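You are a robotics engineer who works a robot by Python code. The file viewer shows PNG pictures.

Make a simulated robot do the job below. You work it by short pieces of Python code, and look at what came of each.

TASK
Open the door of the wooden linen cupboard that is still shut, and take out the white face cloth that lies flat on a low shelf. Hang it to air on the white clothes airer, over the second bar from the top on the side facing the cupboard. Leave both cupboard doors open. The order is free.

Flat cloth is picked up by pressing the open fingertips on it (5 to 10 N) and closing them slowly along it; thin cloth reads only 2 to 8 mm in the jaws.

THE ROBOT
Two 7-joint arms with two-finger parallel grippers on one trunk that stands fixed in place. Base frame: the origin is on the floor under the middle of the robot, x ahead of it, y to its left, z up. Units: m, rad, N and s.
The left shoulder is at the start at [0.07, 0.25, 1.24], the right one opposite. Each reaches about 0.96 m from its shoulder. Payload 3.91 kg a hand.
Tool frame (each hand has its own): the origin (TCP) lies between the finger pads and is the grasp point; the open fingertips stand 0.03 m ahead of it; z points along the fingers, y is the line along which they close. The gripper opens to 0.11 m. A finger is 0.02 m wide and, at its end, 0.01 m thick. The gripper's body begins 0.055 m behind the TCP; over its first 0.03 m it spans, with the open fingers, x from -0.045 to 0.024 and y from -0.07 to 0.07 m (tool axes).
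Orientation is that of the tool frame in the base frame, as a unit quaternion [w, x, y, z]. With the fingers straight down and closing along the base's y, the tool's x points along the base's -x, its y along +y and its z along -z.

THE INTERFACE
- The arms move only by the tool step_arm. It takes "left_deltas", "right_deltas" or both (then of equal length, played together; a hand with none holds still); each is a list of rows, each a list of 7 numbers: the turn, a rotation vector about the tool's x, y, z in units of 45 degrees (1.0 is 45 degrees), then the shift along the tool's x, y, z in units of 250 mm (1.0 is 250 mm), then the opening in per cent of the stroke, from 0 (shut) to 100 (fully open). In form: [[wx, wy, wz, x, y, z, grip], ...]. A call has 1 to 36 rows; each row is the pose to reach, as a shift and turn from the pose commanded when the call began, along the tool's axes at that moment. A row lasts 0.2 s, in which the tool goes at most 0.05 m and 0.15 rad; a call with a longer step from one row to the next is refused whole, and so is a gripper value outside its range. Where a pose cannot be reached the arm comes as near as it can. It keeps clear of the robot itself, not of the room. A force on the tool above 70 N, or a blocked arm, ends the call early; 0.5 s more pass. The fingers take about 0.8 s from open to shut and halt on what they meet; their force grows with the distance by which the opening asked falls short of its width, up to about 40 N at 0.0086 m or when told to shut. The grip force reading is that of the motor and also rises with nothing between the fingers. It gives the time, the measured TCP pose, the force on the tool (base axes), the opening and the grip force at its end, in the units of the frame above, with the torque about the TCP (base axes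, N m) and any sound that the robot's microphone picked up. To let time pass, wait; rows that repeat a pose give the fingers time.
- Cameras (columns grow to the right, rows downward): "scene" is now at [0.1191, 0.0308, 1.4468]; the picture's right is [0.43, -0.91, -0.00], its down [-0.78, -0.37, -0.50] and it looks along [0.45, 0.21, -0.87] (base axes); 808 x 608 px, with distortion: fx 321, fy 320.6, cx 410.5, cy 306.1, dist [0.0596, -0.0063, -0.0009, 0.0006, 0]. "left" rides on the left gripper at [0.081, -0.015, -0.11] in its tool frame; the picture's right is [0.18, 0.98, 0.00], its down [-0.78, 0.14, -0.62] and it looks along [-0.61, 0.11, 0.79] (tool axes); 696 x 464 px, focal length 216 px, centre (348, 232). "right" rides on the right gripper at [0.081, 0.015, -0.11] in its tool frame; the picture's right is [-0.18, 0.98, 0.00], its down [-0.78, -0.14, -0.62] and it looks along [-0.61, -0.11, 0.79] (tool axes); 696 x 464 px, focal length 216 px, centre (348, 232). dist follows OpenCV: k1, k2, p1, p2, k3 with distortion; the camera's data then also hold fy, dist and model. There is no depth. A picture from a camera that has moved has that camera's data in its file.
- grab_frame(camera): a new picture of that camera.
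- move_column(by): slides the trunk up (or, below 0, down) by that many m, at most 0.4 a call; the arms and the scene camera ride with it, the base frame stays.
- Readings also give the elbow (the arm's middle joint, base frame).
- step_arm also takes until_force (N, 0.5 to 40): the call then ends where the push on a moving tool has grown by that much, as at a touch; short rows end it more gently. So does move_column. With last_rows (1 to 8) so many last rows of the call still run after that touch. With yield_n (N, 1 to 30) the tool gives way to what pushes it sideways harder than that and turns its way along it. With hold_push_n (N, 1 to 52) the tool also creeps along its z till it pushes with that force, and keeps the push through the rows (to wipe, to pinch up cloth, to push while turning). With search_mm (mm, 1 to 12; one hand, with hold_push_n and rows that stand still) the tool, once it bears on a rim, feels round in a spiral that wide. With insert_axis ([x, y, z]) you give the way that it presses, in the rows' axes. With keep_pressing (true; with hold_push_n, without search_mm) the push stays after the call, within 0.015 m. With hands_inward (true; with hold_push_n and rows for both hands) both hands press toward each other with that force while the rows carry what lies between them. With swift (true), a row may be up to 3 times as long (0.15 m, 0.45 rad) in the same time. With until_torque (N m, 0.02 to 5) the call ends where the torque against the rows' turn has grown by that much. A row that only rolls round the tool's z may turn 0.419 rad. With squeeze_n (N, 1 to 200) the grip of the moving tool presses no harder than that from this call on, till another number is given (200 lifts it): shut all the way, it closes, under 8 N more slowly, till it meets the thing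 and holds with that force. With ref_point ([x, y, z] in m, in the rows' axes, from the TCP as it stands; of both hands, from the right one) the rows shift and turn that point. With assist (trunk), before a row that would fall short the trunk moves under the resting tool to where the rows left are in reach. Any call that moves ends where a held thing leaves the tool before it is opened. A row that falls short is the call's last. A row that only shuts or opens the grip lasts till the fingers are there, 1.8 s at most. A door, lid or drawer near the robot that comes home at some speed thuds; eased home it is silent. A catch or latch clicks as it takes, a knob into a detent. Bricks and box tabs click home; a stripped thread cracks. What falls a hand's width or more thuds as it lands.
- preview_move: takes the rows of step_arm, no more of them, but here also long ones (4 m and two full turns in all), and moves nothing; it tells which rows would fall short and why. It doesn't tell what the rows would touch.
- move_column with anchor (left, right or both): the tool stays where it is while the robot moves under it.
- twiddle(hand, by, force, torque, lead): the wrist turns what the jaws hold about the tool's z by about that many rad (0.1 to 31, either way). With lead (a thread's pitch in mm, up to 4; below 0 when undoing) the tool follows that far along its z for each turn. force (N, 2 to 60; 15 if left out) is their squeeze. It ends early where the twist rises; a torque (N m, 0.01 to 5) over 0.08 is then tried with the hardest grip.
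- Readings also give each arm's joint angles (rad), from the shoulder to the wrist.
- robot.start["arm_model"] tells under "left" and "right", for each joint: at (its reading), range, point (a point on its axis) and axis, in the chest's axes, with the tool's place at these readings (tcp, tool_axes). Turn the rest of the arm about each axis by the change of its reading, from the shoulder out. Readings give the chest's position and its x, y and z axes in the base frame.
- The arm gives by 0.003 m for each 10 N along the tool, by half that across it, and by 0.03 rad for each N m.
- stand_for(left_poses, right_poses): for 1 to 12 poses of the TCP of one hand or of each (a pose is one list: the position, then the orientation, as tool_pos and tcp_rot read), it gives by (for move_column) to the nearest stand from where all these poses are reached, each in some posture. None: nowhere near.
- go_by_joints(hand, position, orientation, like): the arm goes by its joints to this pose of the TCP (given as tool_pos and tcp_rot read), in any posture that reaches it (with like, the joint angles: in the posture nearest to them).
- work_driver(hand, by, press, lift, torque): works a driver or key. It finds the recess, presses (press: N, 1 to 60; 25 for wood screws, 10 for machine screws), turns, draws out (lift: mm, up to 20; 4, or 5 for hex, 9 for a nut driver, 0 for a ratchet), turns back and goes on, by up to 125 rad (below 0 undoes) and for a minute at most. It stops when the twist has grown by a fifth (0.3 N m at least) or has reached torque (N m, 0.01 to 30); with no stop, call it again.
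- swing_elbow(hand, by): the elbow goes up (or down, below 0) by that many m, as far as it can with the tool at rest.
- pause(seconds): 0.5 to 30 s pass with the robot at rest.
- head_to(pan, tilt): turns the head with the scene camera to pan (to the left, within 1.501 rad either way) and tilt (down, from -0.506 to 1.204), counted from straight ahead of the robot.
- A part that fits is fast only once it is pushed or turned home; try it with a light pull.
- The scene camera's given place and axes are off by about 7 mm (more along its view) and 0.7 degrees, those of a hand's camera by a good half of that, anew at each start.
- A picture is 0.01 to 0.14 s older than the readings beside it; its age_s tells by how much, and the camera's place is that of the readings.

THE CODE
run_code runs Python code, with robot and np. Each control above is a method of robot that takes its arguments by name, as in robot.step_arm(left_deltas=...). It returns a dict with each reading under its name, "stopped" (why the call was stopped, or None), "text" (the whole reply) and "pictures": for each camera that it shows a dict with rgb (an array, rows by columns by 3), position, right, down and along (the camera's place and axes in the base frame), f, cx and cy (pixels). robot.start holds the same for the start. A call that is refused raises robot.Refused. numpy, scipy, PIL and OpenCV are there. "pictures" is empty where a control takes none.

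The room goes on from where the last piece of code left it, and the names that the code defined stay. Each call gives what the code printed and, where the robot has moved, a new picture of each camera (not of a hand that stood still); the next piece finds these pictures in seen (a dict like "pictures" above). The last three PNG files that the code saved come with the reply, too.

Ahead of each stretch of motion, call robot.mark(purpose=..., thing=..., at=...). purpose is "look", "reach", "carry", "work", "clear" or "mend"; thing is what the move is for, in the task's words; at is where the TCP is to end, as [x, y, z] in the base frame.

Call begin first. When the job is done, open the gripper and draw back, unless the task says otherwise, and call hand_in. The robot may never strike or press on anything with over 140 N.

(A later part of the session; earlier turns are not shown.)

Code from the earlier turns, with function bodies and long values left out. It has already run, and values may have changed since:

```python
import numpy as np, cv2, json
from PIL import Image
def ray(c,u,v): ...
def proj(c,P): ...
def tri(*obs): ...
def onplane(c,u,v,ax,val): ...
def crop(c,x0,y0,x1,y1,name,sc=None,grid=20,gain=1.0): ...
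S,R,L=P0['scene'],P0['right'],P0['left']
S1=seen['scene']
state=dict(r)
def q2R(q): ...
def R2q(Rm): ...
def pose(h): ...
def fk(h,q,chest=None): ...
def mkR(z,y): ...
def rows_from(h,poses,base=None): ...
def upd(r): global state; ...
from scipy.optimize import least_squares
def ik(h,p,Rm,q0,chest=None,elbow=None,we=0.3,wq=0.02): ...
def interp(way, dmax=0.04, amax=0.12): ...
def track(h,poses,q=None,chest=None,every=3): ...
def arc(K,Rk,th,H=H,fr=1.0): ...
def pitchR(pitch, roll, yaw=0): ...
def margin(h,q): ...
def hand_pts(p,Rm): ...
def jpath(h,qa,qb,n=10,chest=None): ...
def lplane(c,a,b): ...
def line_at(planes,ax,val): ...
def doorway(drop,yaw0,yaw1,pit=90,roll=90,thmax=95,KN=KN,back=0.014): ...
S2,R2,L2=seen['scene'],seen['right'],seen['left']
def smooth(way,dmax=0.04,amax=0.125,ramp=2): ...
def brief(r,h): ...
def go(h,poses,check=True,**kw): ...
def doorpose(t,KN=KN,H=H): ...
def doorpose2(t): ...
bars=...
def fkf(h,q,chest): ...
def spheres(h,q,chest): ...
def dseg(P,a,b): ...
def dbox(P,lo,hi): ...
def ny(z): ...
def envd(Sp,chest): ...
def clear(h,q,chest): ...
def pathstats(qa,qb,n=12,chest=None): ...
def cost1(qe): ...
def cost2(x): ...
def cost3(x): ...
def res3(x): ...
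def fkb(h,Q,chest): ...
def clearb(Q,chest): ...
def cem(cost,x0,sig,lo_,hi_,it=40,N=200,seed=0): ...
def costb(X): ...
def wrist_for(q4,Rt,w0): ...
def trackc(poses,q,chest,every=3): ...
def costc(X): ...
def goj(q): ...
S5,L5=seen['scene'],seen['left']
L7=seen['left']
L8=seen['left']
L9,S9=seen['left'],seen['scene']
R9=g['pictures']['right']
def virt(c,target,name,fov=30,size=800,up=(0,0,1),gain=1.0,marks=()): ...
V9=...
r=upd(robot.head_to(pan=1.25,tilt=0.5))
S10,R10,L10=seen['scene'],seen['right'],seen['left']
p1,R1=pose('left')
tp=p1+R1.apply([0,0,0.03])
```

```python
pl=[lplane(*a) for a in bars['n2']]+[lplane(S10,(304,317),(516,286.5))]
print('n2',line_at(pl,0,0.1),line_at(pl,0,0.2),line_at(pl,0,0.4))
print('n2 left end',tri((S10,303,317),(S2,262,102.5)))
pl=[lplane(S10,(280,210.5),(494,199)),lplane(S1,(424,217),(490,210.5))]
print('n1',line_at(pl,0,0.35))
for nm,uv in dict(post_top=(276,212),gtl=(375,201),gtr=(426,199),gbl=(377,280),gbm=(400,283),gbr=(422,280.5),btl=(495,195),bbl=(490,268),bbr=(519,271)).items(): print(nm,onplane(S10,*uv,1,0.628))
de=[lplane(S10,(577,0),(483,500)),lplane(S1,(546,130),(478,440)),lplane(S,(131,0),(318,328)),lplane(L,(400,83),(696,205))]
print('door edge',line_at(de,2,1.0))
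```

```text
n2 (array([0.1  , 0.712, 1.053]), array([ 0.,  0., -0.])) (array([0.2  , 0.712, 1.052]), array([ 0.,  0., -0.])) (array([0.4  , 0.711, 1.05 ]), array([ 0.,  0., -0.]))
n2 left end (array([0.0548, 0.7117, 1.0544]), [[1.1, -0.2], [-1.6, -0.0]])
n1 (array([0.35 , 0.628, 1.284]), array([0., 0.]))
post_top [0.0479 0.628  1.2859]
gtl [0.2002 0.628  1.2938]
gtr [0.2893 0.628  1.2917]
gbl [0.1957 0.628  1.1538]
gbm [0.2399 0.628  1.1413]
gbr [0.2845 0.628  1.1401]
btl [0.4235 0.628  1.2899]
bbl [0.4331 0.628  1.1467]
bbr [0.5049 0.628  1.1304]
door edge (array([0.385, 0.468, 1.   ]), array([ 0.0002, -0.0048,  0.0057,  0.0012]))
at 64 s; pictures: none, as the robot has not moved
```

```python
p1,R1=pose('left'); q=np.array(state['left_joint angles'])
XH=0.21
def tipose(x,y,z,pit,yaw=90,g=0):
    Rm=pitchR(pit,0,yaw); return (np.array([x,y,z])-Rm.apply([0,0,0.03]),Rm,g)
def way_in(): return [(p1,R1,0),([0.37,0.25,1.02],pitchR(68,0,25),0),([0.23,0.40,1.05],pitchR(80,0,65),0),tipose(XH,0.59,1.08,95)]
for zs in (1.32,1.38,1.44):
    ch=np.array([0.003,0,zs]); qq=q.copy(); print('zs',zs)
    for z_ in np.linspace(1.14,zs,8): qq=ik('left',p1,R1,qq,np.array([0.003,0,z_]))[0]
    qq=trackc(smooth(way_in()),qq,ch,every=4)
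    qq=trackc(smooth([tipose(XH,0.59,1.08,95),tipose(XH,0.785,1.095,100)]),qq,ch,every=4)
```

```text
zs 1.32
0 [0.51 0.15 1.  ] [ 0.05  0.38 -0.6   2.25 -0.36 -1.26  0.77] el [0.1  0.39 0.95] wr [0.34 0.15 1.1 ] 0.0 0.0
4 [0.39 0.23 1.02] [-0.32  0.42 -0.56  2.48 -0.83 -1.34  1.01] el [-0.03  0.4   0.97] wr [0.23 0.17 1.09] 0.0 0.0
8 [0.28 0.33 1.04] [-0.53  0.54 -0.61  2.49 -1.26 -1.69  1.41] el [-0.09  0.45  1.01] wr [0.16 0.18 1.06] 0.023 0.05
12 [0.22 0.45 1.06] [-0.68  0.69 -0.3   2.49 -1.22 -1.99  1.57] el [-0.11  0.5   1.07] wr [0.17 0.26 1.06] 0.016 0.03
16 [0.21 0.56 1.08] [-0.79  0.7   0.13  2.39 -1.07 -1.99  1.58] el [-0.13  0.51  1.09] wr [0.21 0.37 1.06] 0.0 0.0
{'doorL': 0.075, 'doorR': 0.36, 'airer': 0.115, 'towel': 0.041, 'cup': 0.239, 'body': -0.002, 'floor': 0.876}
0 [0.21 0.57 1.08] [-0.81  0.71  0.18  2.38 -1.04 -1.96  1.6 ] el [-0.14  0.51  1.1 ] wr [0.21 0.38 1.06] 0.0 0.0
4 [0.21 0.72 1.09] [-0.94  0.76  0.53  2.13 -0.83 -1.65  1.75] el [-0.15  0.53  1.14] wr [0.21 0.53 1.06] 0.0 0.0
6 [0.21 0.76 1.09] [-0.96  0.78  0.59  2.04 -0.8  -1.57  1.79] el [-0.15  0.54  1.15] wr [0.21 0.57 1.06] 0.0 0.0
{'doorL': 0.075, 'doorR': 0.646, 'airer': 0.008, 'towel': -0.001, 'cup': 0.469, 'body': 0.17, 'floor': 0.947}
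zs 1.38
0 [0.51 0.15 1.  ] [-0.02  0.39 -0.61  2.13 -0.44 -1.11  0.85] el [0.08 0.39 1.01] wr [0.34 0.15 1.1 ] 0.0 0.0
4 [0.39 0.23 1.02] [-0.4   0.4  -0.53  2.34 -0.91 -1.18  1.13] el [-0.06  0.4   1.03] wr [0.23 0.17 1.09] 0.0 0.0
8 [0.28 0.33 1.04] [-0.72  0.35 -0.41  2.43 -1.28 -1.38  1.44] el [-0.17  0.38  1.08] wr [0.15 0.19 1.09] 0.0 0.0
12 [0.22 0.45 1.06] [-0.79  0.32 -0.11  2.4  -1.33 -1.58  1.57] el [-0.19  0.37  1.1 ] wr [0.16 0.26 1.08] 0.0 0.0
16 [0.21 0.56 1.08] [-0.71  0.37  0.18  2.25 -1.26 -1.66  1.58] el [-0.16  0.4   1.09] wr [0.21 0.37 1.06] 0.0 0.0
{'doorL': 0.074, 'doorR': 0.36, 'airer': 0.115, 'towel': 0.041, 'cup': 0.239, 'body': 0.033, 'floor': 0.936}
0 [0.21 0.57 1.08] [-0.72  0.38  0.21  2.23 -1.23 -1.65  1.59] el [-0.16  0.4   1.09] wr [0.21 0.38 1.06] 0.0 0.0
4 [0.21 0.72 1.09] [-0.75  0.53  0.48  2.   -1.04 -1.44  1.72] el [-0.15  0.46  1.12] wr [0.21 0.53 1.06] 0.0 0.0
6 [0.21 0.76 1.09] [-0.75  0.58  0.53  1.92 -1.01 -1.39  1.76] el [-0.14  0.48  1.13] wr [0.21 0.57 1.06] 0.0 0.0
{'doorL': 0.075, 'doorR': 0.646, 'airer': 0.008, 'towel': -0.001, 'cup': 0.469, 'body': 0.183, 'floor': 0.947}
zs 1.44
0 [0.51 0.15 1.  ] [-0.07  0.37 -0.62  1.99 -0.53 -0.96  0.94] el [0.06 0.38 1.06] wr [0.34 0.15 1.1 ] 0.0 0.0
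4 [0.39 0.23 1.02] [-0.44  0.36 -0.5   2.18 -1.   -1.05  1.26] el [-0.08  0.38  1.09] wr [0.23 0.17 1.09] 0.0 0.0
8 [0.28 0.33 1.04] [-0.73  0.3  -0.37  2.26 -1.33 -1.28  1.58] el [-0.17  0.36  1.14] wr [0.15 0.19 1.09] 0.0 0.0
12 [0.22 0.45 1.06] [-0.78  0.25 -0.1   2.23 -1.37 -1.49  1.7 ] el [-0.19  0.35  1.15] wr [0.16 0.26 1.08] 0.0 0.0
16 [0.21 0.56 1.08] [-0.67  0.29  0.16  2.09 -1.33 -1.59  1.71] el [-0.15  0.37  1.13] wr [0.21 0.37 1.06] 0.0 0.0
{'doorL': 0.074, 'doorR': 0.36, 'airer': 0.115, 'towel': 0.041, 'cup': 0.239, 'body': 0.041, 'floor': 0.947}
0 [0.21 0.57 1.08] [-0.68  0.31  0.18  2.07 -1.31 -1.58  1.71] el [-0.15  0.37  1.13] wr [0.21 0.38 1.06] 0.0 0.0
4 [0.21 0.72 1.09] [-0.68  0.48  0.4   1.85 -1.14 -1.4   1.83] el [-0.14  0.44  1.16] wr [0.21 0.53 1.06] 0.0 0.0
6 [0.21 0.76 1.09] [-0.67  0.53  0.45  1.77 -1.11 -1.35  1.87] el [-0.13  0.46  1.16] wr [0.21 0.57 1.06] 0.0 0.0
{'doorL': 0.075, 'doorR': 0.646, 'airer': 0.008, 'towel': -0.001, 'cup': 0.469, 'body': 0.164, 'floor': 0.947}
at 64 s; pictures: none, as the robot has not moved
```

```python
robot.mark(purpose="carry",thing="white face cloth",at=tipose(XH,0.58,1.08,95)[0].round(3).tolist())
r=upd(robot.move_column(by=0.25,anchor='left')); brief(r,'left')
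CH=np.array(state['chest position'])
p1,R1=pose('left')
way=[(p1,R1,0),([0.38,0.26,1.02],pitchR(68,0,25),0),([0.245,0.41,1.05],pitchR(80,0,62),0),tipose(XH,0.57,1.08,92,88)]
ps=smooth(way,dmax=0.035,amax=0.11)
trackc(ps,np.array(state['left_joint angles']),CH,every=3)
print(robot.preview_move(left_deltas=rows_from('left',ps))['text'])
```

```text
stopped None t 68.7
  tool_pos [0.5193, 0.1487, 0.9995]
  tcp_rot [0.5, 0.0, 0.866, 0.001]
  force [0.0, -0.5, -0.7]
  wrist_torque [0.01, 0.02, 0.0]
  grip_width 0.0055
  finger_force 6.9
  joint angles [-0.003, 0.393, -0.625, 2.086, -0.417, -1.068, 0.853]
  elbow [0.0832, 0.3906, 1.0174]
  chest position [0.0028, -0.0015, 1.3935]
0 [0.51 0.16 1.  ] [-0.03  0.39 -0.62  2.1  -0.45 -1.07  0.88] el [0.07 0.39 1.02] wr [0.34 0.15 1.09] 0.0 0.0
3 [0.44 0.21 1.01] [-0.28  0.41 -0.54  2.24 -0.75 -1.11  1.06] el [-0.02  0.4   1.03] wr [0.27 0.17 1.09] 0.0 0.0
6 [0.36 0.28 1.02] [-0.53  0.4  -0.44  2.34 -1.03 -1.2   1.27] el [-0.1   0.4   1.06] wr [0.2  0.19 1.09] 0.0 0.0
9 [0.29 0.35 1.04] [-0.72  0.37 -0.33  2.39 -1.24 -1.34  1.48] el [-0.16  0.39  1.1 ] wr [0.16 0.21 1.09] 0.0 0.0
12 [0.24 0.43 1.05] [-0.8   0.33 -0.15  2.38 -1.3  -1.47  1.6 ] el [-0.19  0.38  1.12] wr [0.16 0.26 1.08] 0.0 0.0
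15 [0.21 0.51 1.07] [-0.76  0.32  0.08  2.31 -1.27 -1.59  1.6 ] el [-0.18  0.38  1.11] wr [0.19 0.32 1.08] 0.0 0.0
17 [0.21 0.54 1.08] [-0.72  0.32  0.15  2.27 -1.26 -1.63  1.59] el [-0.17  0.38  1.1 ] wr [0.2  0.35 1.07] 0.0 0.0
{'doorL': 0.078, 'doorR': 0.361, 'airer': 0.133, 'towel': 0.055, 'cup': 0.241, 'body': 0.053, 'floor': 0.95}
every row is in reach
at 69 s; pictures: scene, right
```

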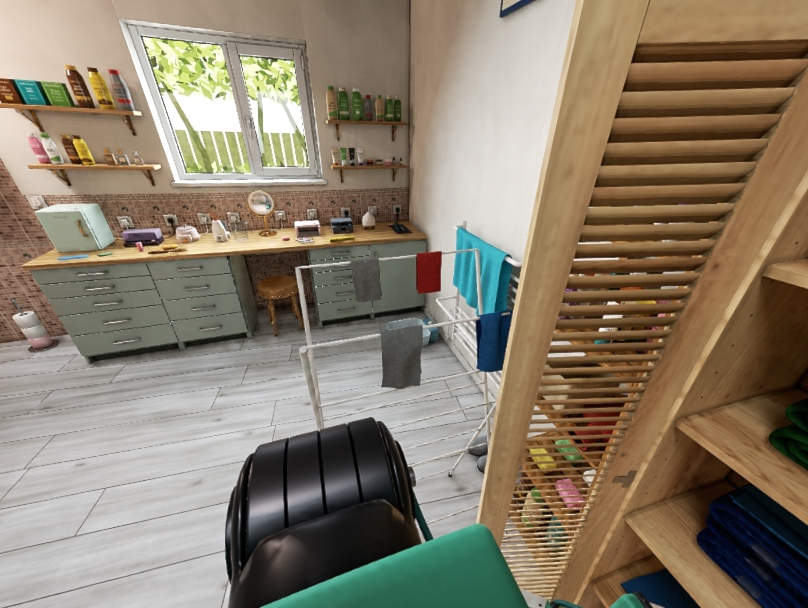

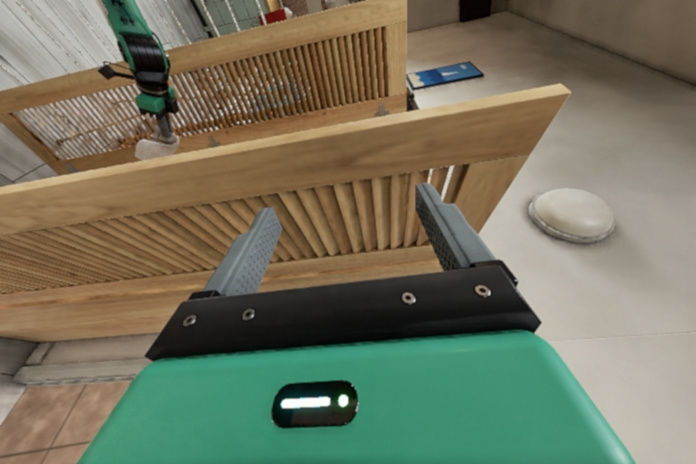

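```python
S11=seen['scene']
r=go('left',ps)
print(clear('left',np.array(state['left_joint angles']),CH)[0])
```

```text
stopped None t 73.2
  tool_pos [0.2117, 0.5405, 1.081]
  tcp_rot [0.521, -0.481, 0.5, 0.497]
  force [-0.2, 0.2, 0.9]
  wrist_torque [-0.02, 0.03, -0.04]
  grip_width 0.0056
  finger_force 6.0
  joint angles [-0.724, 0.312, 0.164, 2.283, -1.264, -1.613, 1.574]
  elbow [-0.1669, 0.3783, 1.0923]
  left joints allow a turn about the tool's z of [4.712, -1.396]
  chest position [0.0006, -0.0006, 1.3908]
{'doorL': 0.08, 'doorR': 0.616, 'airer': 0.134, 'towel': 0.051, 'cup': 0.468, 'body': 0.161, 'floor': 0.961}
at 73 s; pictures: scene, left
```

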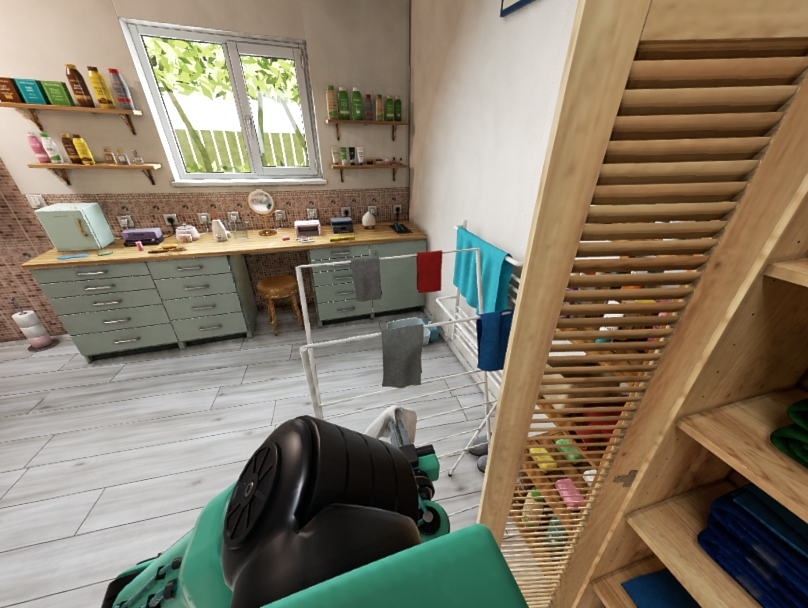

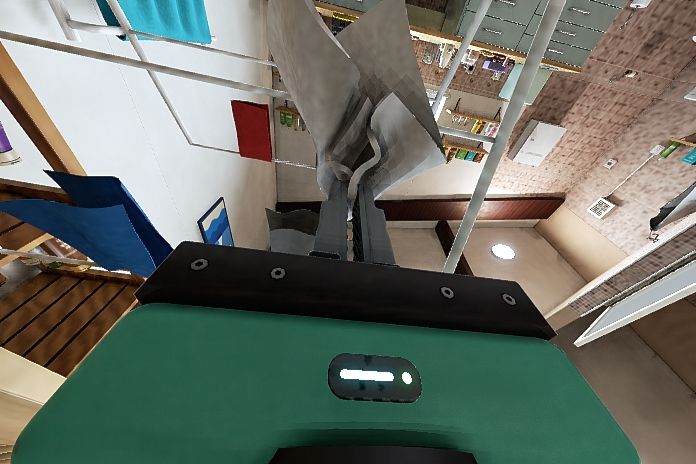

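```python
S12,L12=seen['scene'],seen['left']
pl=[lplane(*a) for a in bars['n2']]+[lplane(S10,(304,317),(516,286.5))]
lp=lplane(L12,(0,34),(495,140)); n,d=lp
print('bar height from hand camera at y=.712',[(x,round((d-n[0]*x-n[1]*0.712)/n[2],4)) for x in (0.1,0.2,0.3)])
print(line_at(pl+[lp],0,0.2))
p1,R1=pose('left');tp=p1+R1.apply([0,0,0.03])
V=virt(L12,tp+[0,0.03,-0.04],'a.png',fov=80,size=900,gain=1.2)
crop(S12,320,370,470,490,'b.png',sc=8,grid=10)
g=robot.grab_frame(camera='right'); R12=g['pictures']['right']; print(proj(R12,tp))
```

```text
bar height from hand camera at y=.712 [(0.1, np.float64(1.0465)), (0.2, np.float64(1.047)), (0.3, np.float64(1.0475))]
(array([0.2  , 0.717, 1.05 ]), array([-0.0006,  0.0022, -0.0001,  0.0017]))
[170.7495363  -41.53659984]
at 73 s; pictures: a.png, b.png
```

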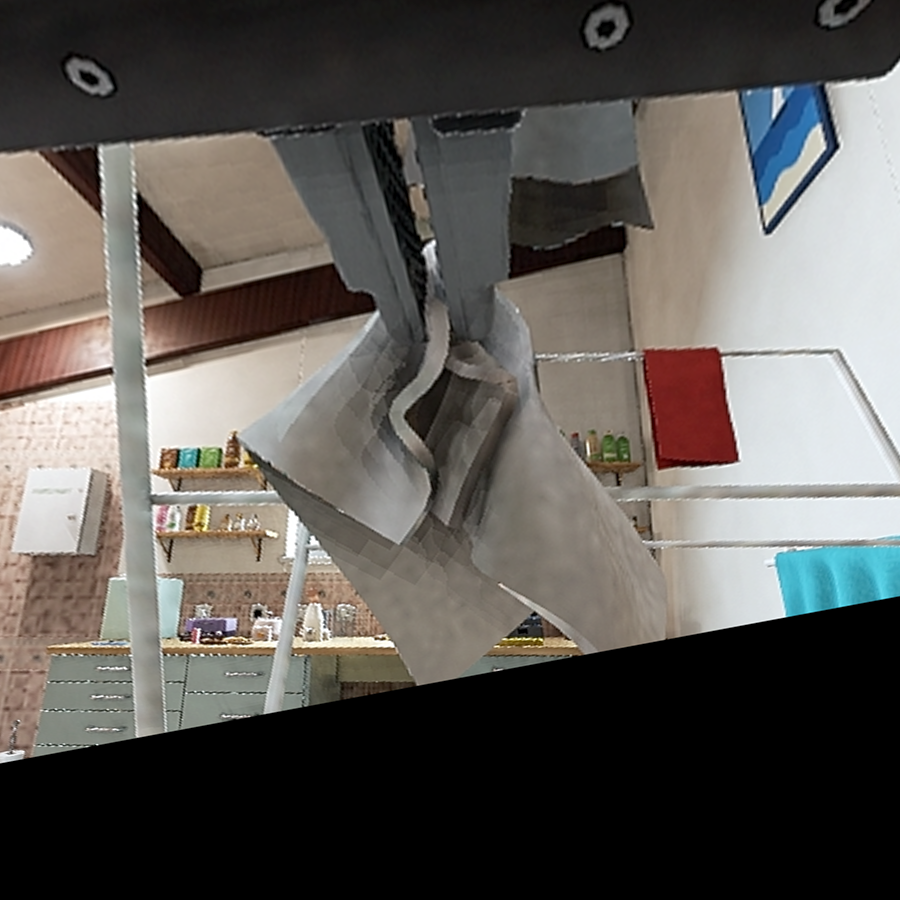

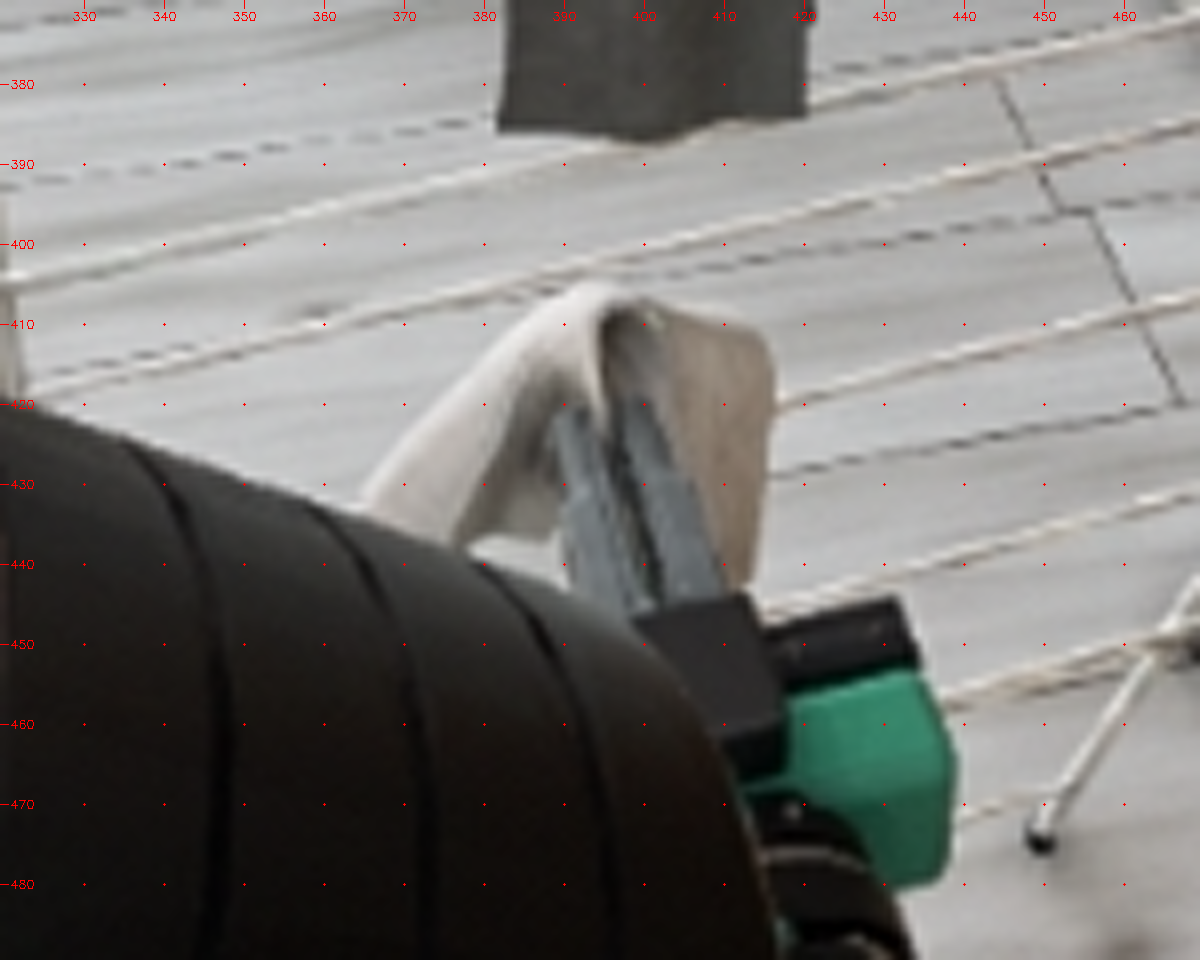

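```python
XH=0.185
p1,R1=pose('left')
goal=tipose(XH,0.755,1.095,100)
robot.mark(purpose="carry",thing="white face cloth",at=goal[0].round(3).tolist())
ps=smooth([(p1,R1,0),tipose(XH+0.003,0.66,1.088,98),goal],dmax=0.018)
trackc(ps,np.array(state['left_joint angles']),CH,every=20)
r=go('left',ps)
```

```text
0 [0.21 0.55 1.08] [-0.72  0.32  0.17  2.26 -1.26 -1.61  1.59] el [-0.17  0.38  1.1 ] wr [0.2  0.36 1.07] 0.0 0.0
12 [0.18 0.73 1.09] [-0.79  0.5   0.51  1.97 -1.07 -1.4   1.79] el [-0.17  0.45  1.14] wr [0.19 0.54 1.06] 0.0 0.0
{'doorL': 0.079, 'doorR': 0.622, 'airer': 0.009, 'towel': -0.002, 'cup': 0.469, 'body': 0.165, 'floor': 0.948}
stopped None t 76.6
  tool_pos [0.1845, 0.7259, 1.0904]
  tcp_rot [0.54, -0.456, 0.455, 0.542]
  force [-1.4, -0.2, -0.1]
  wrist_torque [-0.04, 0.01, 0.0]
  grip_width 0.0056
  finger_force 6.3
  joint angles [-0.805, 0.501, 0.52, 1.984, -1.063, -1.4, 1.784]
  elbow [-0.1694, 0.4508, 1.1392]
  left joints allow a turn about the tool's z of [5.236, -1.396]
  chest position [0.0006, -0.0001, 1.3899]
at 77 s; pictures: scene, left
```

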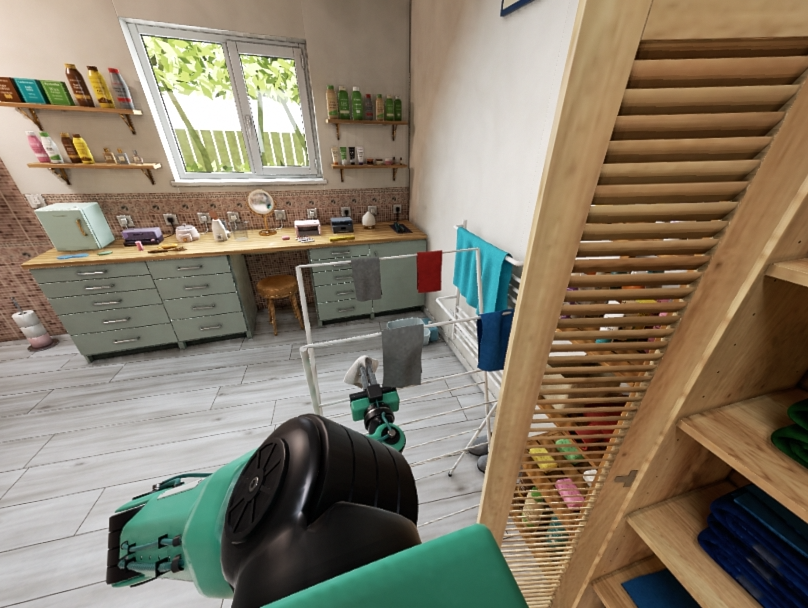

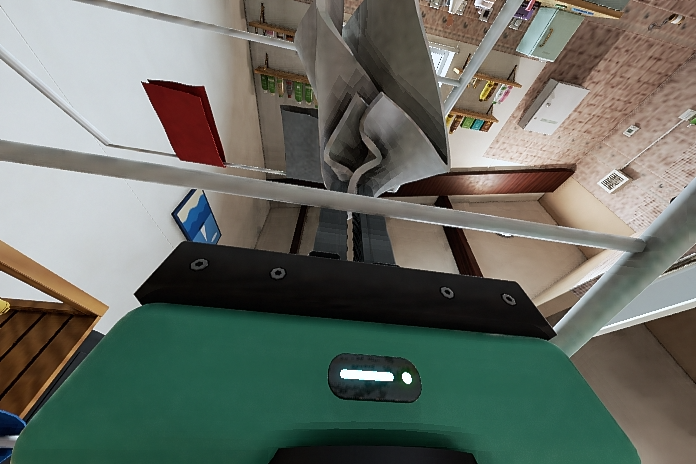

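```python
S13,L13=seen['scene'],seen['left']
p1,R1=pose('left');tp=p1+R1.apply([0,0,0.03])
V=virt(L13,tp+[0,0.0,-0.04],'a.png',fov=85,size=900,gain=1.2)
crop(S13,310,335,430,435,'b.png',sc=10,grid=10)
lp2=lplane(L13,(0,150),(645,245))
print('bar',line_at([lp,lp2],0,0.185),line_at(pl+[lp,lp2],0,0.185))
```

```text
bar (array([0.185, 0.691, 1.043]), array([0., 0.])) (array([0.185, 0.709, 1.052]), array([ 0.0017, -0.0001,  0.0014,  0.006 , -0.0043]))
at 77 s; pictures: a.png, b.png
```

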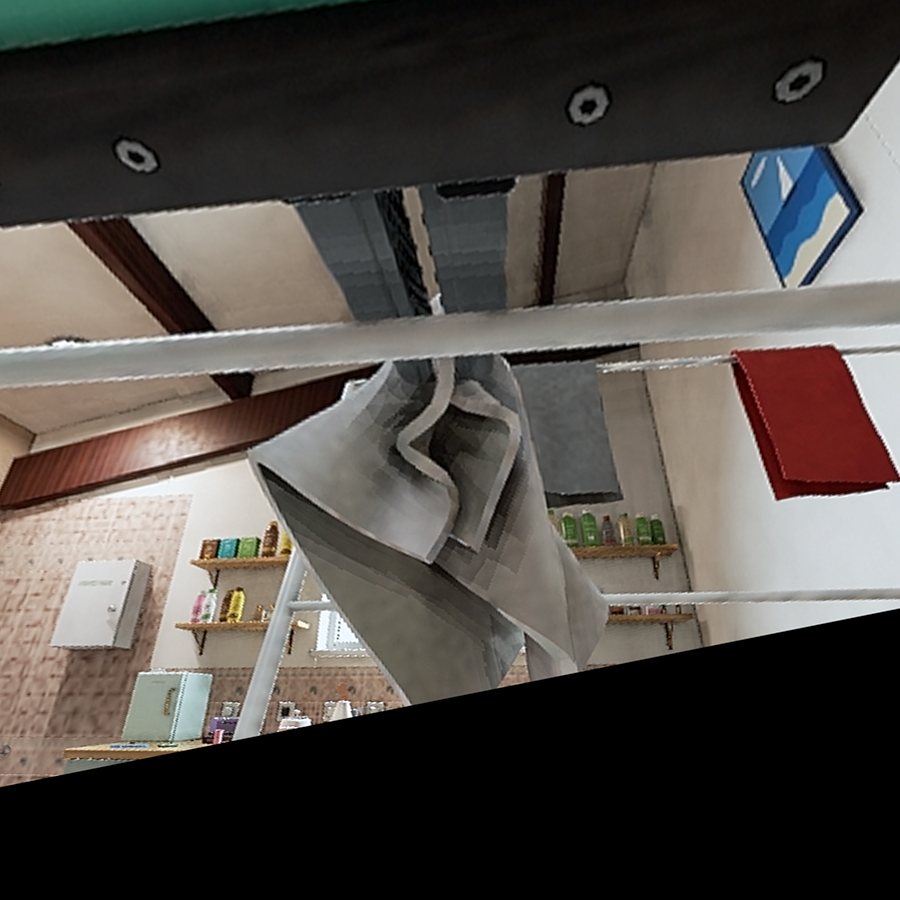

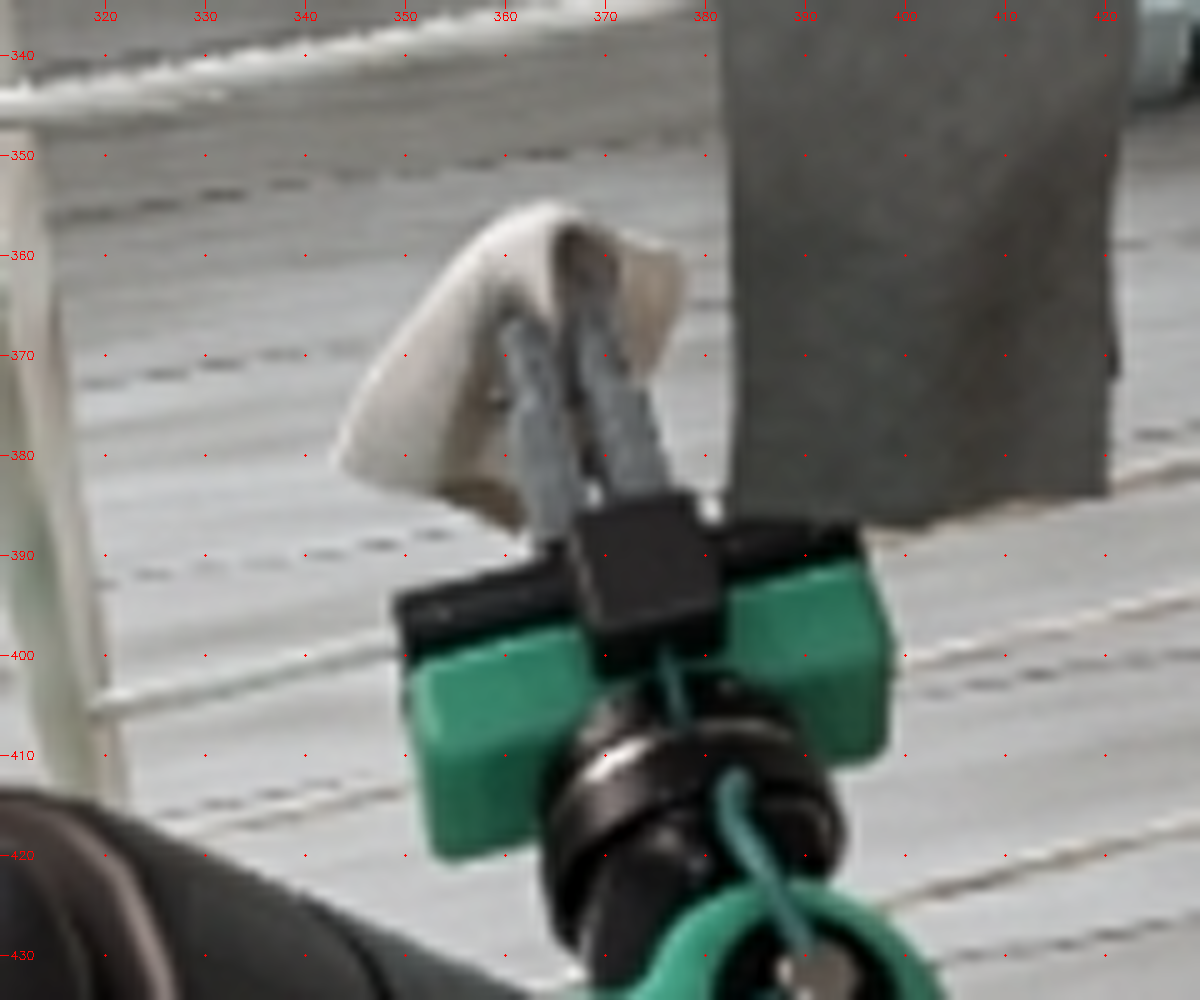

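```python
p1,R1=pose('left')
for y in (-0.008,0.008):
    print('scene tip top',proj(S13,p1+R1.apply([-0.01,y,0.03])))
print('scene box front top',proj(S13,p1+R1.apply([-0.045,0,-0.055])))
def toolcam(c,pR):
    p,Rm=pR; return dict(position=Rm.inv().apply(c['position']-p),right=Rm.inv().apply(c['right']),down=Rm.inv().apply(c['down']),along=Rm.inv().apply(c['along']),f=c['f'],cx=c['cx'],cy=c['cy'])
TC=toolcam(L13,(p1,R1)); print(TC)
for w in (0.0304,0.055):
  for sg in (-1,1): print(w,sg,[proj(TC,[x,sg*w,0.03]).round(1).tolist() for x in (0.01,-0.01)])
crop(L8,275,160,325,210,'a.png',sc=14,grid=10,gain=1.4)
crop(L8,380,175,430,225,'b.png',sc=14,grid=10,gain=1.4)
g=lambda c,b:cv2.cvtColor(c['rgb'],cv2.COLOR_RGB2GRAY).astype(np.float32)[b[1]:b[3],b[0]:b[2]]
for nm,b in dict(room=(100,100,400,230),airer_tl=(290,335,335,375),towel=(384,315,430,380),blue=(470,305,505,375)).items(): print(nm,cv2.phaseCorrelate(g(S12,b),g(S13,b))[0],cv2.phaseCorrelate(g(S11,b),g(S13,b))[0])
```

```text
scene tip top [371.25215931 365.98704013]
scene tip top [365.18673933 367.26061492]
scene box front top [375.62796872 383.34015642]
{'position': array([ 0.07921223, -0.01327659, -0.11115937]), 'right': array([ 1.77465504e-01,  9.84185293e-01, -9.18336841e-04]), 'down': array([-0.77511934,  0.13926089, -0.61634561]), 'along': array([-0.60642418,  0.11017384,  0.78755402]), 'f': 215.5, 'cx': 348.0, 'cy': 232.0}
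0.0304 -1 [[306.3, 181.1], [304.7, 205.3]]
0.0304 1 [[389.7, 194.8], [382.2, 217.1]]
0.055 -1 [[270.4, 175.2], [271.5, 200.3]]
0.055 1 [[421.5, 200.0], [411.9, 221.6]]
room (-0.12463829042940233, 0.30871582869423264) (-0.06624247050081067, -0.2209176462392719)
airer_tl (0.5044201936831243, -0.04934782966436657) (0.6333381327438978, -0.6941877894676516)
towel (0.06807748517524104, -0.0898356670183631) (0.22305349429241517, -0.4905613266684057)
blue (0.16521382972509002, 0.07656519577071208) (0.6056833338579004, -0.4516931398530559)
at 77 s; pictures: a.png, b.png
```

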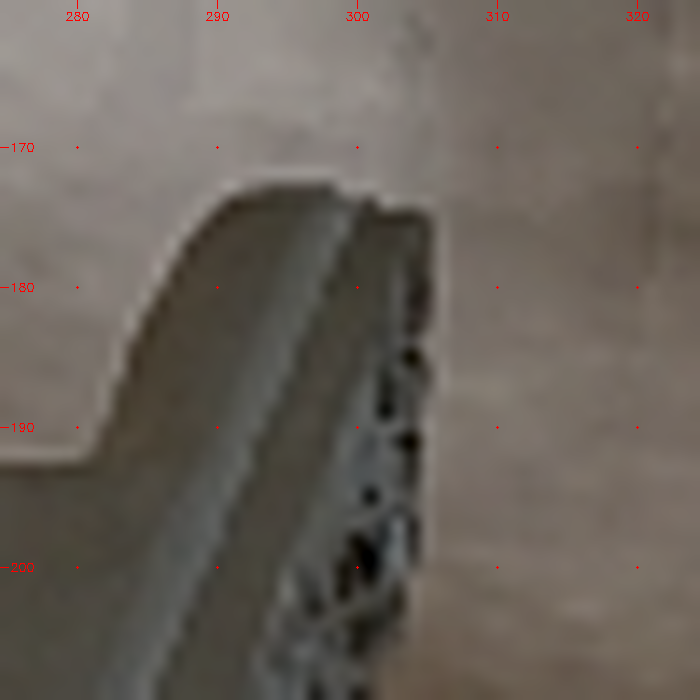

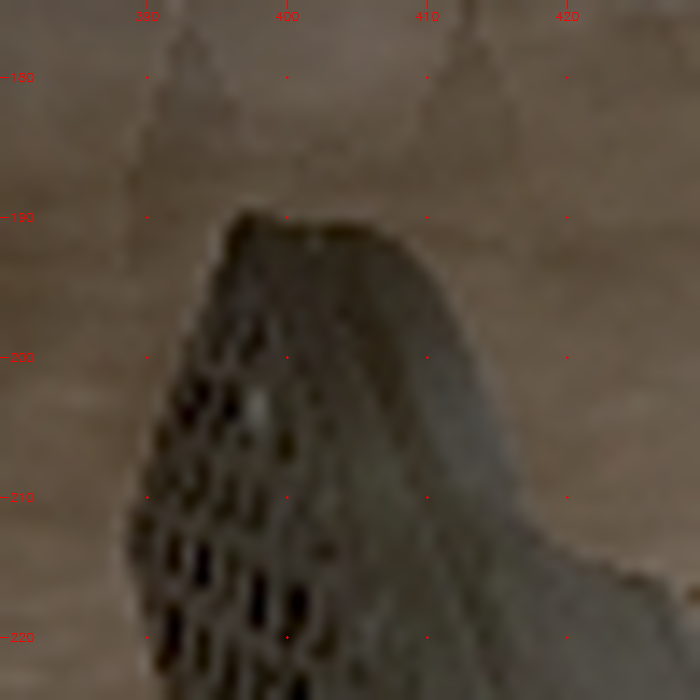

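```python
obs=[([0.01,-0.0304,0.03],(305,174.5)),([0.01,0.0304,0.03],(396,190)),([0.01,-0.055,0.03],(267,168.5)),([0.01,0.055,0.03],(431.5,196))]
def f(d):
    c=dict(TC);c['position']=TC['position']+d
    return np.concatenate([proj(c,P)-uv for P,uv in obs])
s_=least_squares(f,np.zeros(3));dcam=s_.x;print('offset in tool axes',dcam.round(4),s_.fun.round(1))
dc=np.array([dcam@TC[k] for k in ('right','down','along')])
def cor(c):
    c=dict(c);c['position']=c['position']+dc[0]*c['right']+dc[1]*c['down']+dc[2]*c['along'];return c
print('check on the shelf corner FL',tri((cor(L8),474,177),(cor(L7),401.5,180.5),(cor(L5),418.2,161),(cor(L),311.5,188)))
print('bar',line_at([lplane(cor(L12),(0,34),(495,140)),lplane(cor(L13),(0,150),(645,245))],0,0.185))
print('bar end',tri((cor(L12),497,140.5),(cor(L13),645,245)))
tp=p1+R1.apply([0,0,0.03]);print('tips',tp)
for y in (0.745,0.755,0.765): print('front corners',onplane(cor(L13),382,91,1,y)-tp,onplane(cor(L13),357,92,1,y)-tp)
print('left fold',tri((cor(L13),450,167),(S13,342.5+3.5,381+1.7))[0]-tp)
tp9=np.array([0.5201,0.1483,0.6018])+q2R([0.499,0.006,0.867,0.001]).apply([0,0,0.03])
P,e=tri((cor(L9),311,17),(V9,468,575));print('back corner then',P-tp9,e)
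P,e=tri((cor(L9),383,91),(V9,385,447));print('front corner then',P-tp9,e)
```

```text
offset in tool axes [-0.0089 -0.0005  0.0095] [ 0.7  0.3  0.5  0.1 -0.6 -0.2 -0.6 -0.2]
check on the shelf corner FL (array([0.8624, 0.1391, 0.4435]), [[6.1, -6.2], [-1.5, -0.2], [0.2, 1.1], [-0.5, 0.4]])
bar (array([0.185, 0.696, 1.052]), array([0., 0.]))
bar end (array([0.0563, 0.7013, 1.0534]), [[-1.3, 1.1], [5.0, -1.6]])
tips [0.18441291 0.75546139 1.09551043]
front corners [-0.00231291 -0.01046139 -0.06651043] [ 0.00808709 -0.01046139 -0.06411043]
front corners [-0.00391291 -0.00046139 -0.06411043] [ 0.00758709 -0.00046139 -0.06161043]
front corners [-0.00541291  0.00953861 -0.06171043] [ 0.00698709  0.00953861 -0.05901043]
left fold [-0.05931291  0.00423861 -0.03151043]
back corner then [ 0.02196052 -0.04637247 -0.12432927] [[-1.0, -5.6], [2.3, -4.8]]
front corner then [-0.00493948  0.00882753 -0.07082927] [[-0.2, -2.2], [0.4, -2.1]]
at 77 s; pictures: none, as the robot has not moved
```

```python
XH=0.183
p1,R1=pose('left')
goal=tipose(XH,0.678,1.117,103)
robot.mark(purpose="work",thing="white face cloth over the second bar",at=goal[0].round(3).tolist())
ps=smooth([(p1,R1,0),tipose(XH,0.725,1.118,104),goal],dmax=0.011)
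r=go('left',ps)
```

```text
stopped None t 78.9
  tool_pos [0.1807, 0.6477, 1.1099]
  tcp_rot [0.553, -0.44, 0.438, 0.555]
  force [0.0, -0.3, -0.3]
  wrist_torque [-0.02, 0.01, -0.01]
  grip_width 0.0056
  finger_force 5.6
  joint angles [-0.819, 0.424, 0.415, 2.147, -1.218, -1.518, 1.712]
  elbow [-0.1796, 0.4215, 1.1308]
  left joints allow a turn about the tool's z of [4.887, -1.396]
  chest position [0.0006, -0.0005, 1.3899]
at 79 s; pictures: scene, left
```

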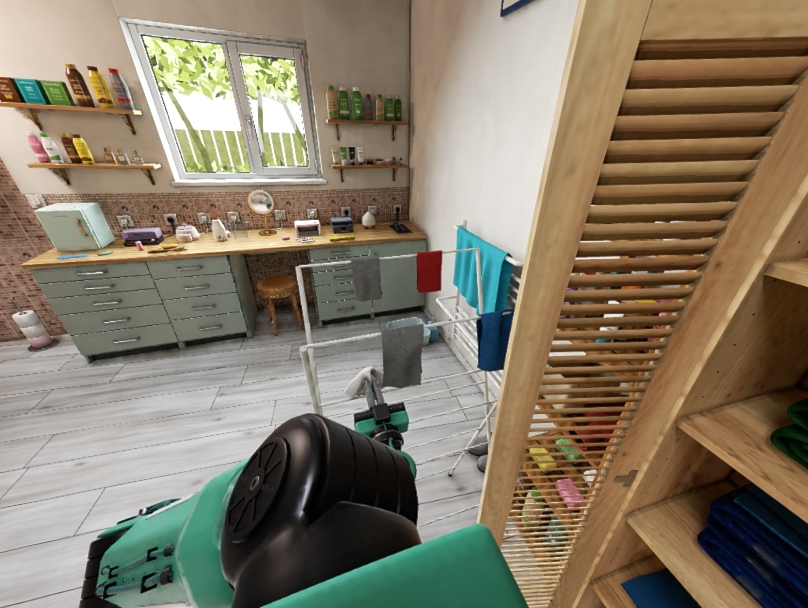

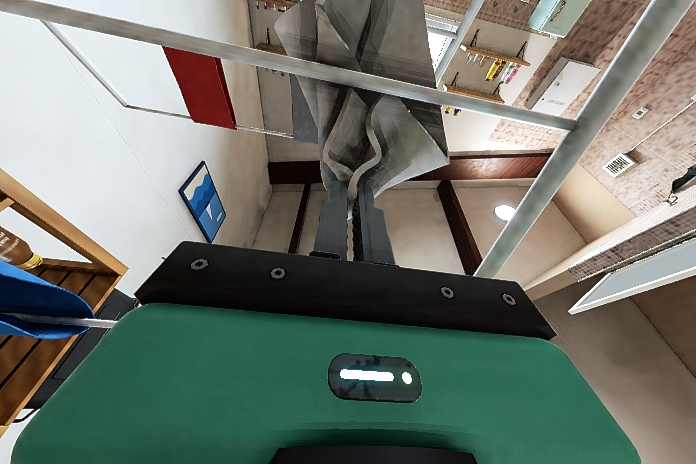

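```python
S14,L14=seen['scene'],seen['left']
p1,R1=pose('left');tp=p1+R1.apply([0,0,0.03]);print(tp)
V=virt(cor(L14),tp+[0,0.0,-0.05],'a.png',fov=75,size=900,gain=1.4)
crop(S14,310,345,430,445,'b.png',sc=10,grid=10)
print('bar',line_at([lplane(cor(L12),(0,34),(495,140)),lplane(cor(L13),(0,150),(645,245)),lplane(cor(L14),(0,5),(575,125))],0,0.185))
```

```text
[0.18058075 0.67690569 1.11675665]
bar (array([0.185, 0.698, 1.053]), array([ 0.0013,  0.0003, -0.0016]))
at 79 s; pictures: a.png, b.png
```

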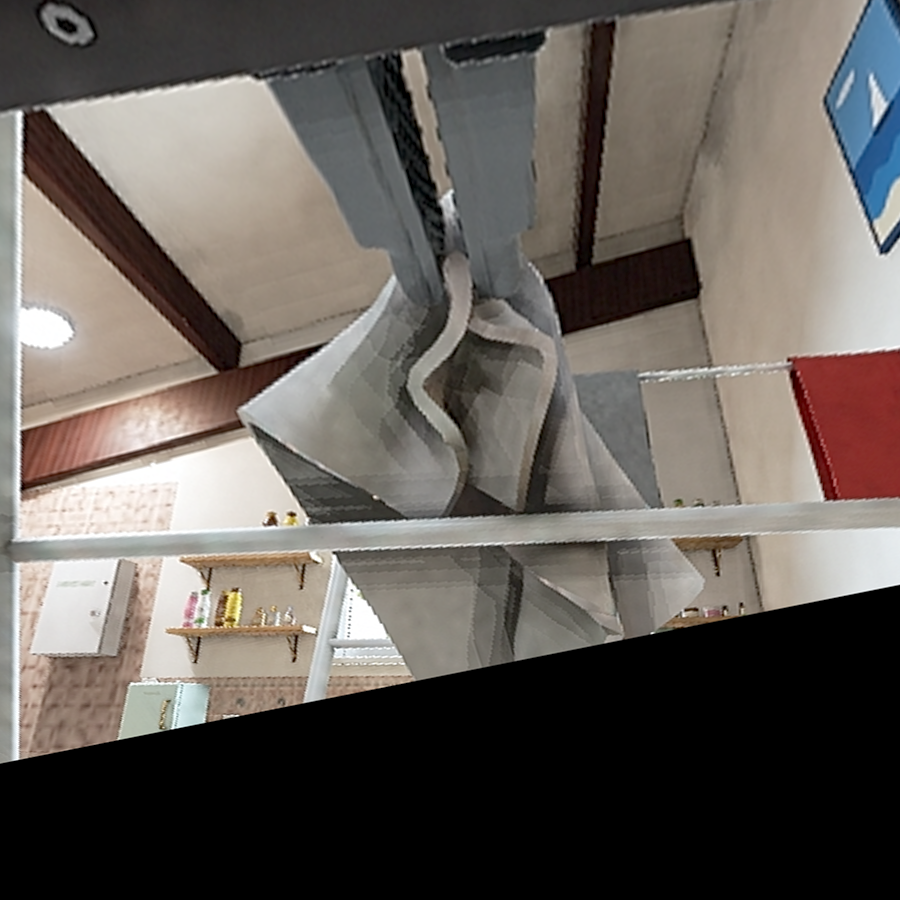

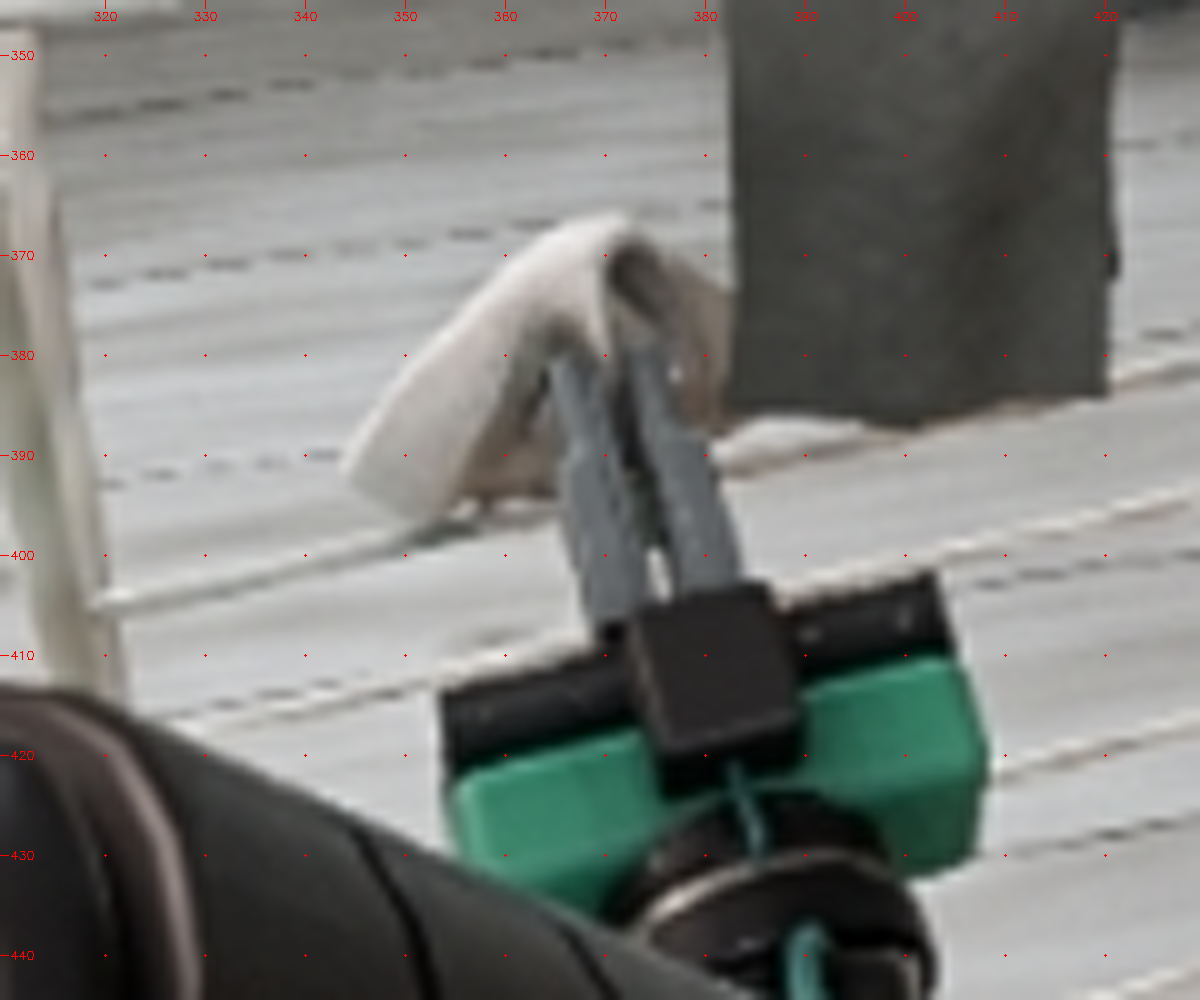

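```python
p1,R1=pose('left')
goal=tipose(XH,0.657,1.05,98)
robot.mark(purpose="work",thing="white face cloth over the second bar",at=goal[0].round(3).tolist())
ps=smooth([(p1,R1,0),tipose(XH,0.662,1.114,103),tipose(XH,0.657,1.09,101),goal],dmax=0.009)
r=go('left',ps)
```

```text
stopped None t 81.5
  tool_pos [0.1845, 0.6286, 1.0466]
  tcp_rot [0.535, -0.461, 0.466, 0.533]
  force [-1.2, -0.2, -0.1]
  wrist_torque [-0.02, 0.01, 0.0]
  grip_width 0.0056
  finger_force 6.1
  joint angles [-0.77, 0.375, 0.309, 2.056, -1.234, -1.517, 1.782]
  elbow [-0.1762, 0.4018, 1.1133]
  left joints allow a turn about the tool's z of [5.061, -1.222]
  chest position [-0.0004, -0.0026, 1.3898]
at 81 s; pictures: scene, left
```

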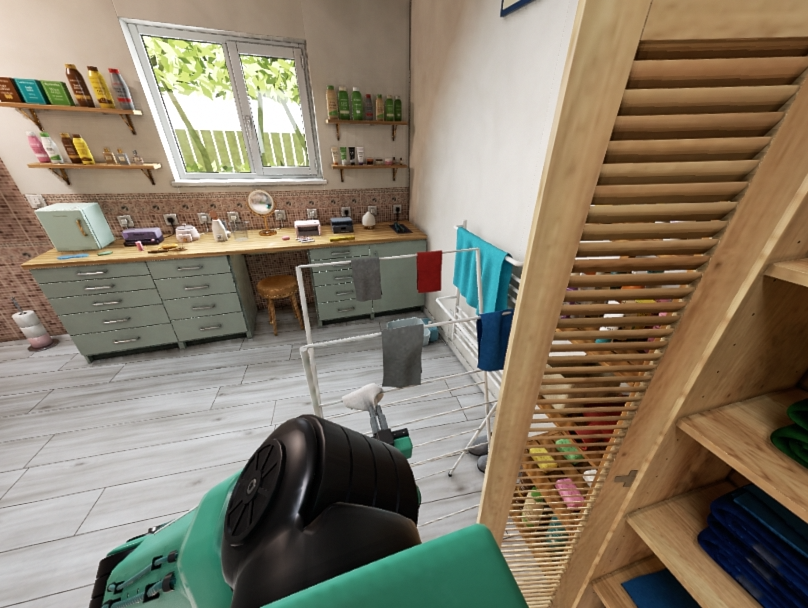

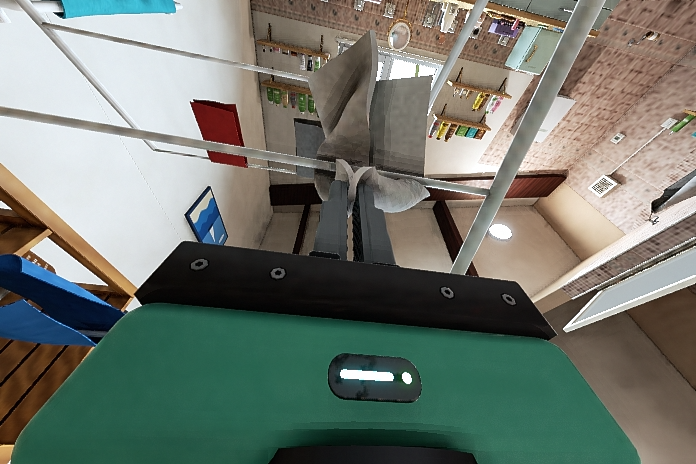

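```python
S15,L15=seen['scene'],seen['left']
p1,R1=pose('left');tp=p1+R1.apply([0,0,0.03]);print(tp)
V=virt(cor(L15),tp+[0,0.03,-0.02],'a.png',fov=65,size=900,gain=1.4)
crop(S15,310,355,430,455,'b.png',sc=10,grid=10)
for uv in ((373,31),(432,76),(308,76),(372,80),(428,193)): print(uv,[ (onplane(cor(L15),*uv,1,y)).round(3) for y in (0.71,0.73)])
```

```text
[0.18471582 0.65830105 1.05081915]
(373, 31) [array([0.188, 0.71 , 0.968]), array([0.186, 0.73 , 0.969])]
(432, 76) [array([0.144, 0.71 , 0.982]), array([0.138, 0.73 , 0.985])]
(308, 76) [array([0.224, 0.71 , 0.997]), array([0.227, 0.73 , 1.001])]
(372, 80) [array([0.182, 0.71 , 0.991]), array([0.18 , 0.73 , 0.995])]
(428, 193) [array([0.107, 0.71 , 1.069]), array([0.096, 0.73 , 1.082])]
at 81 s; pictures: a.png, b.png
```

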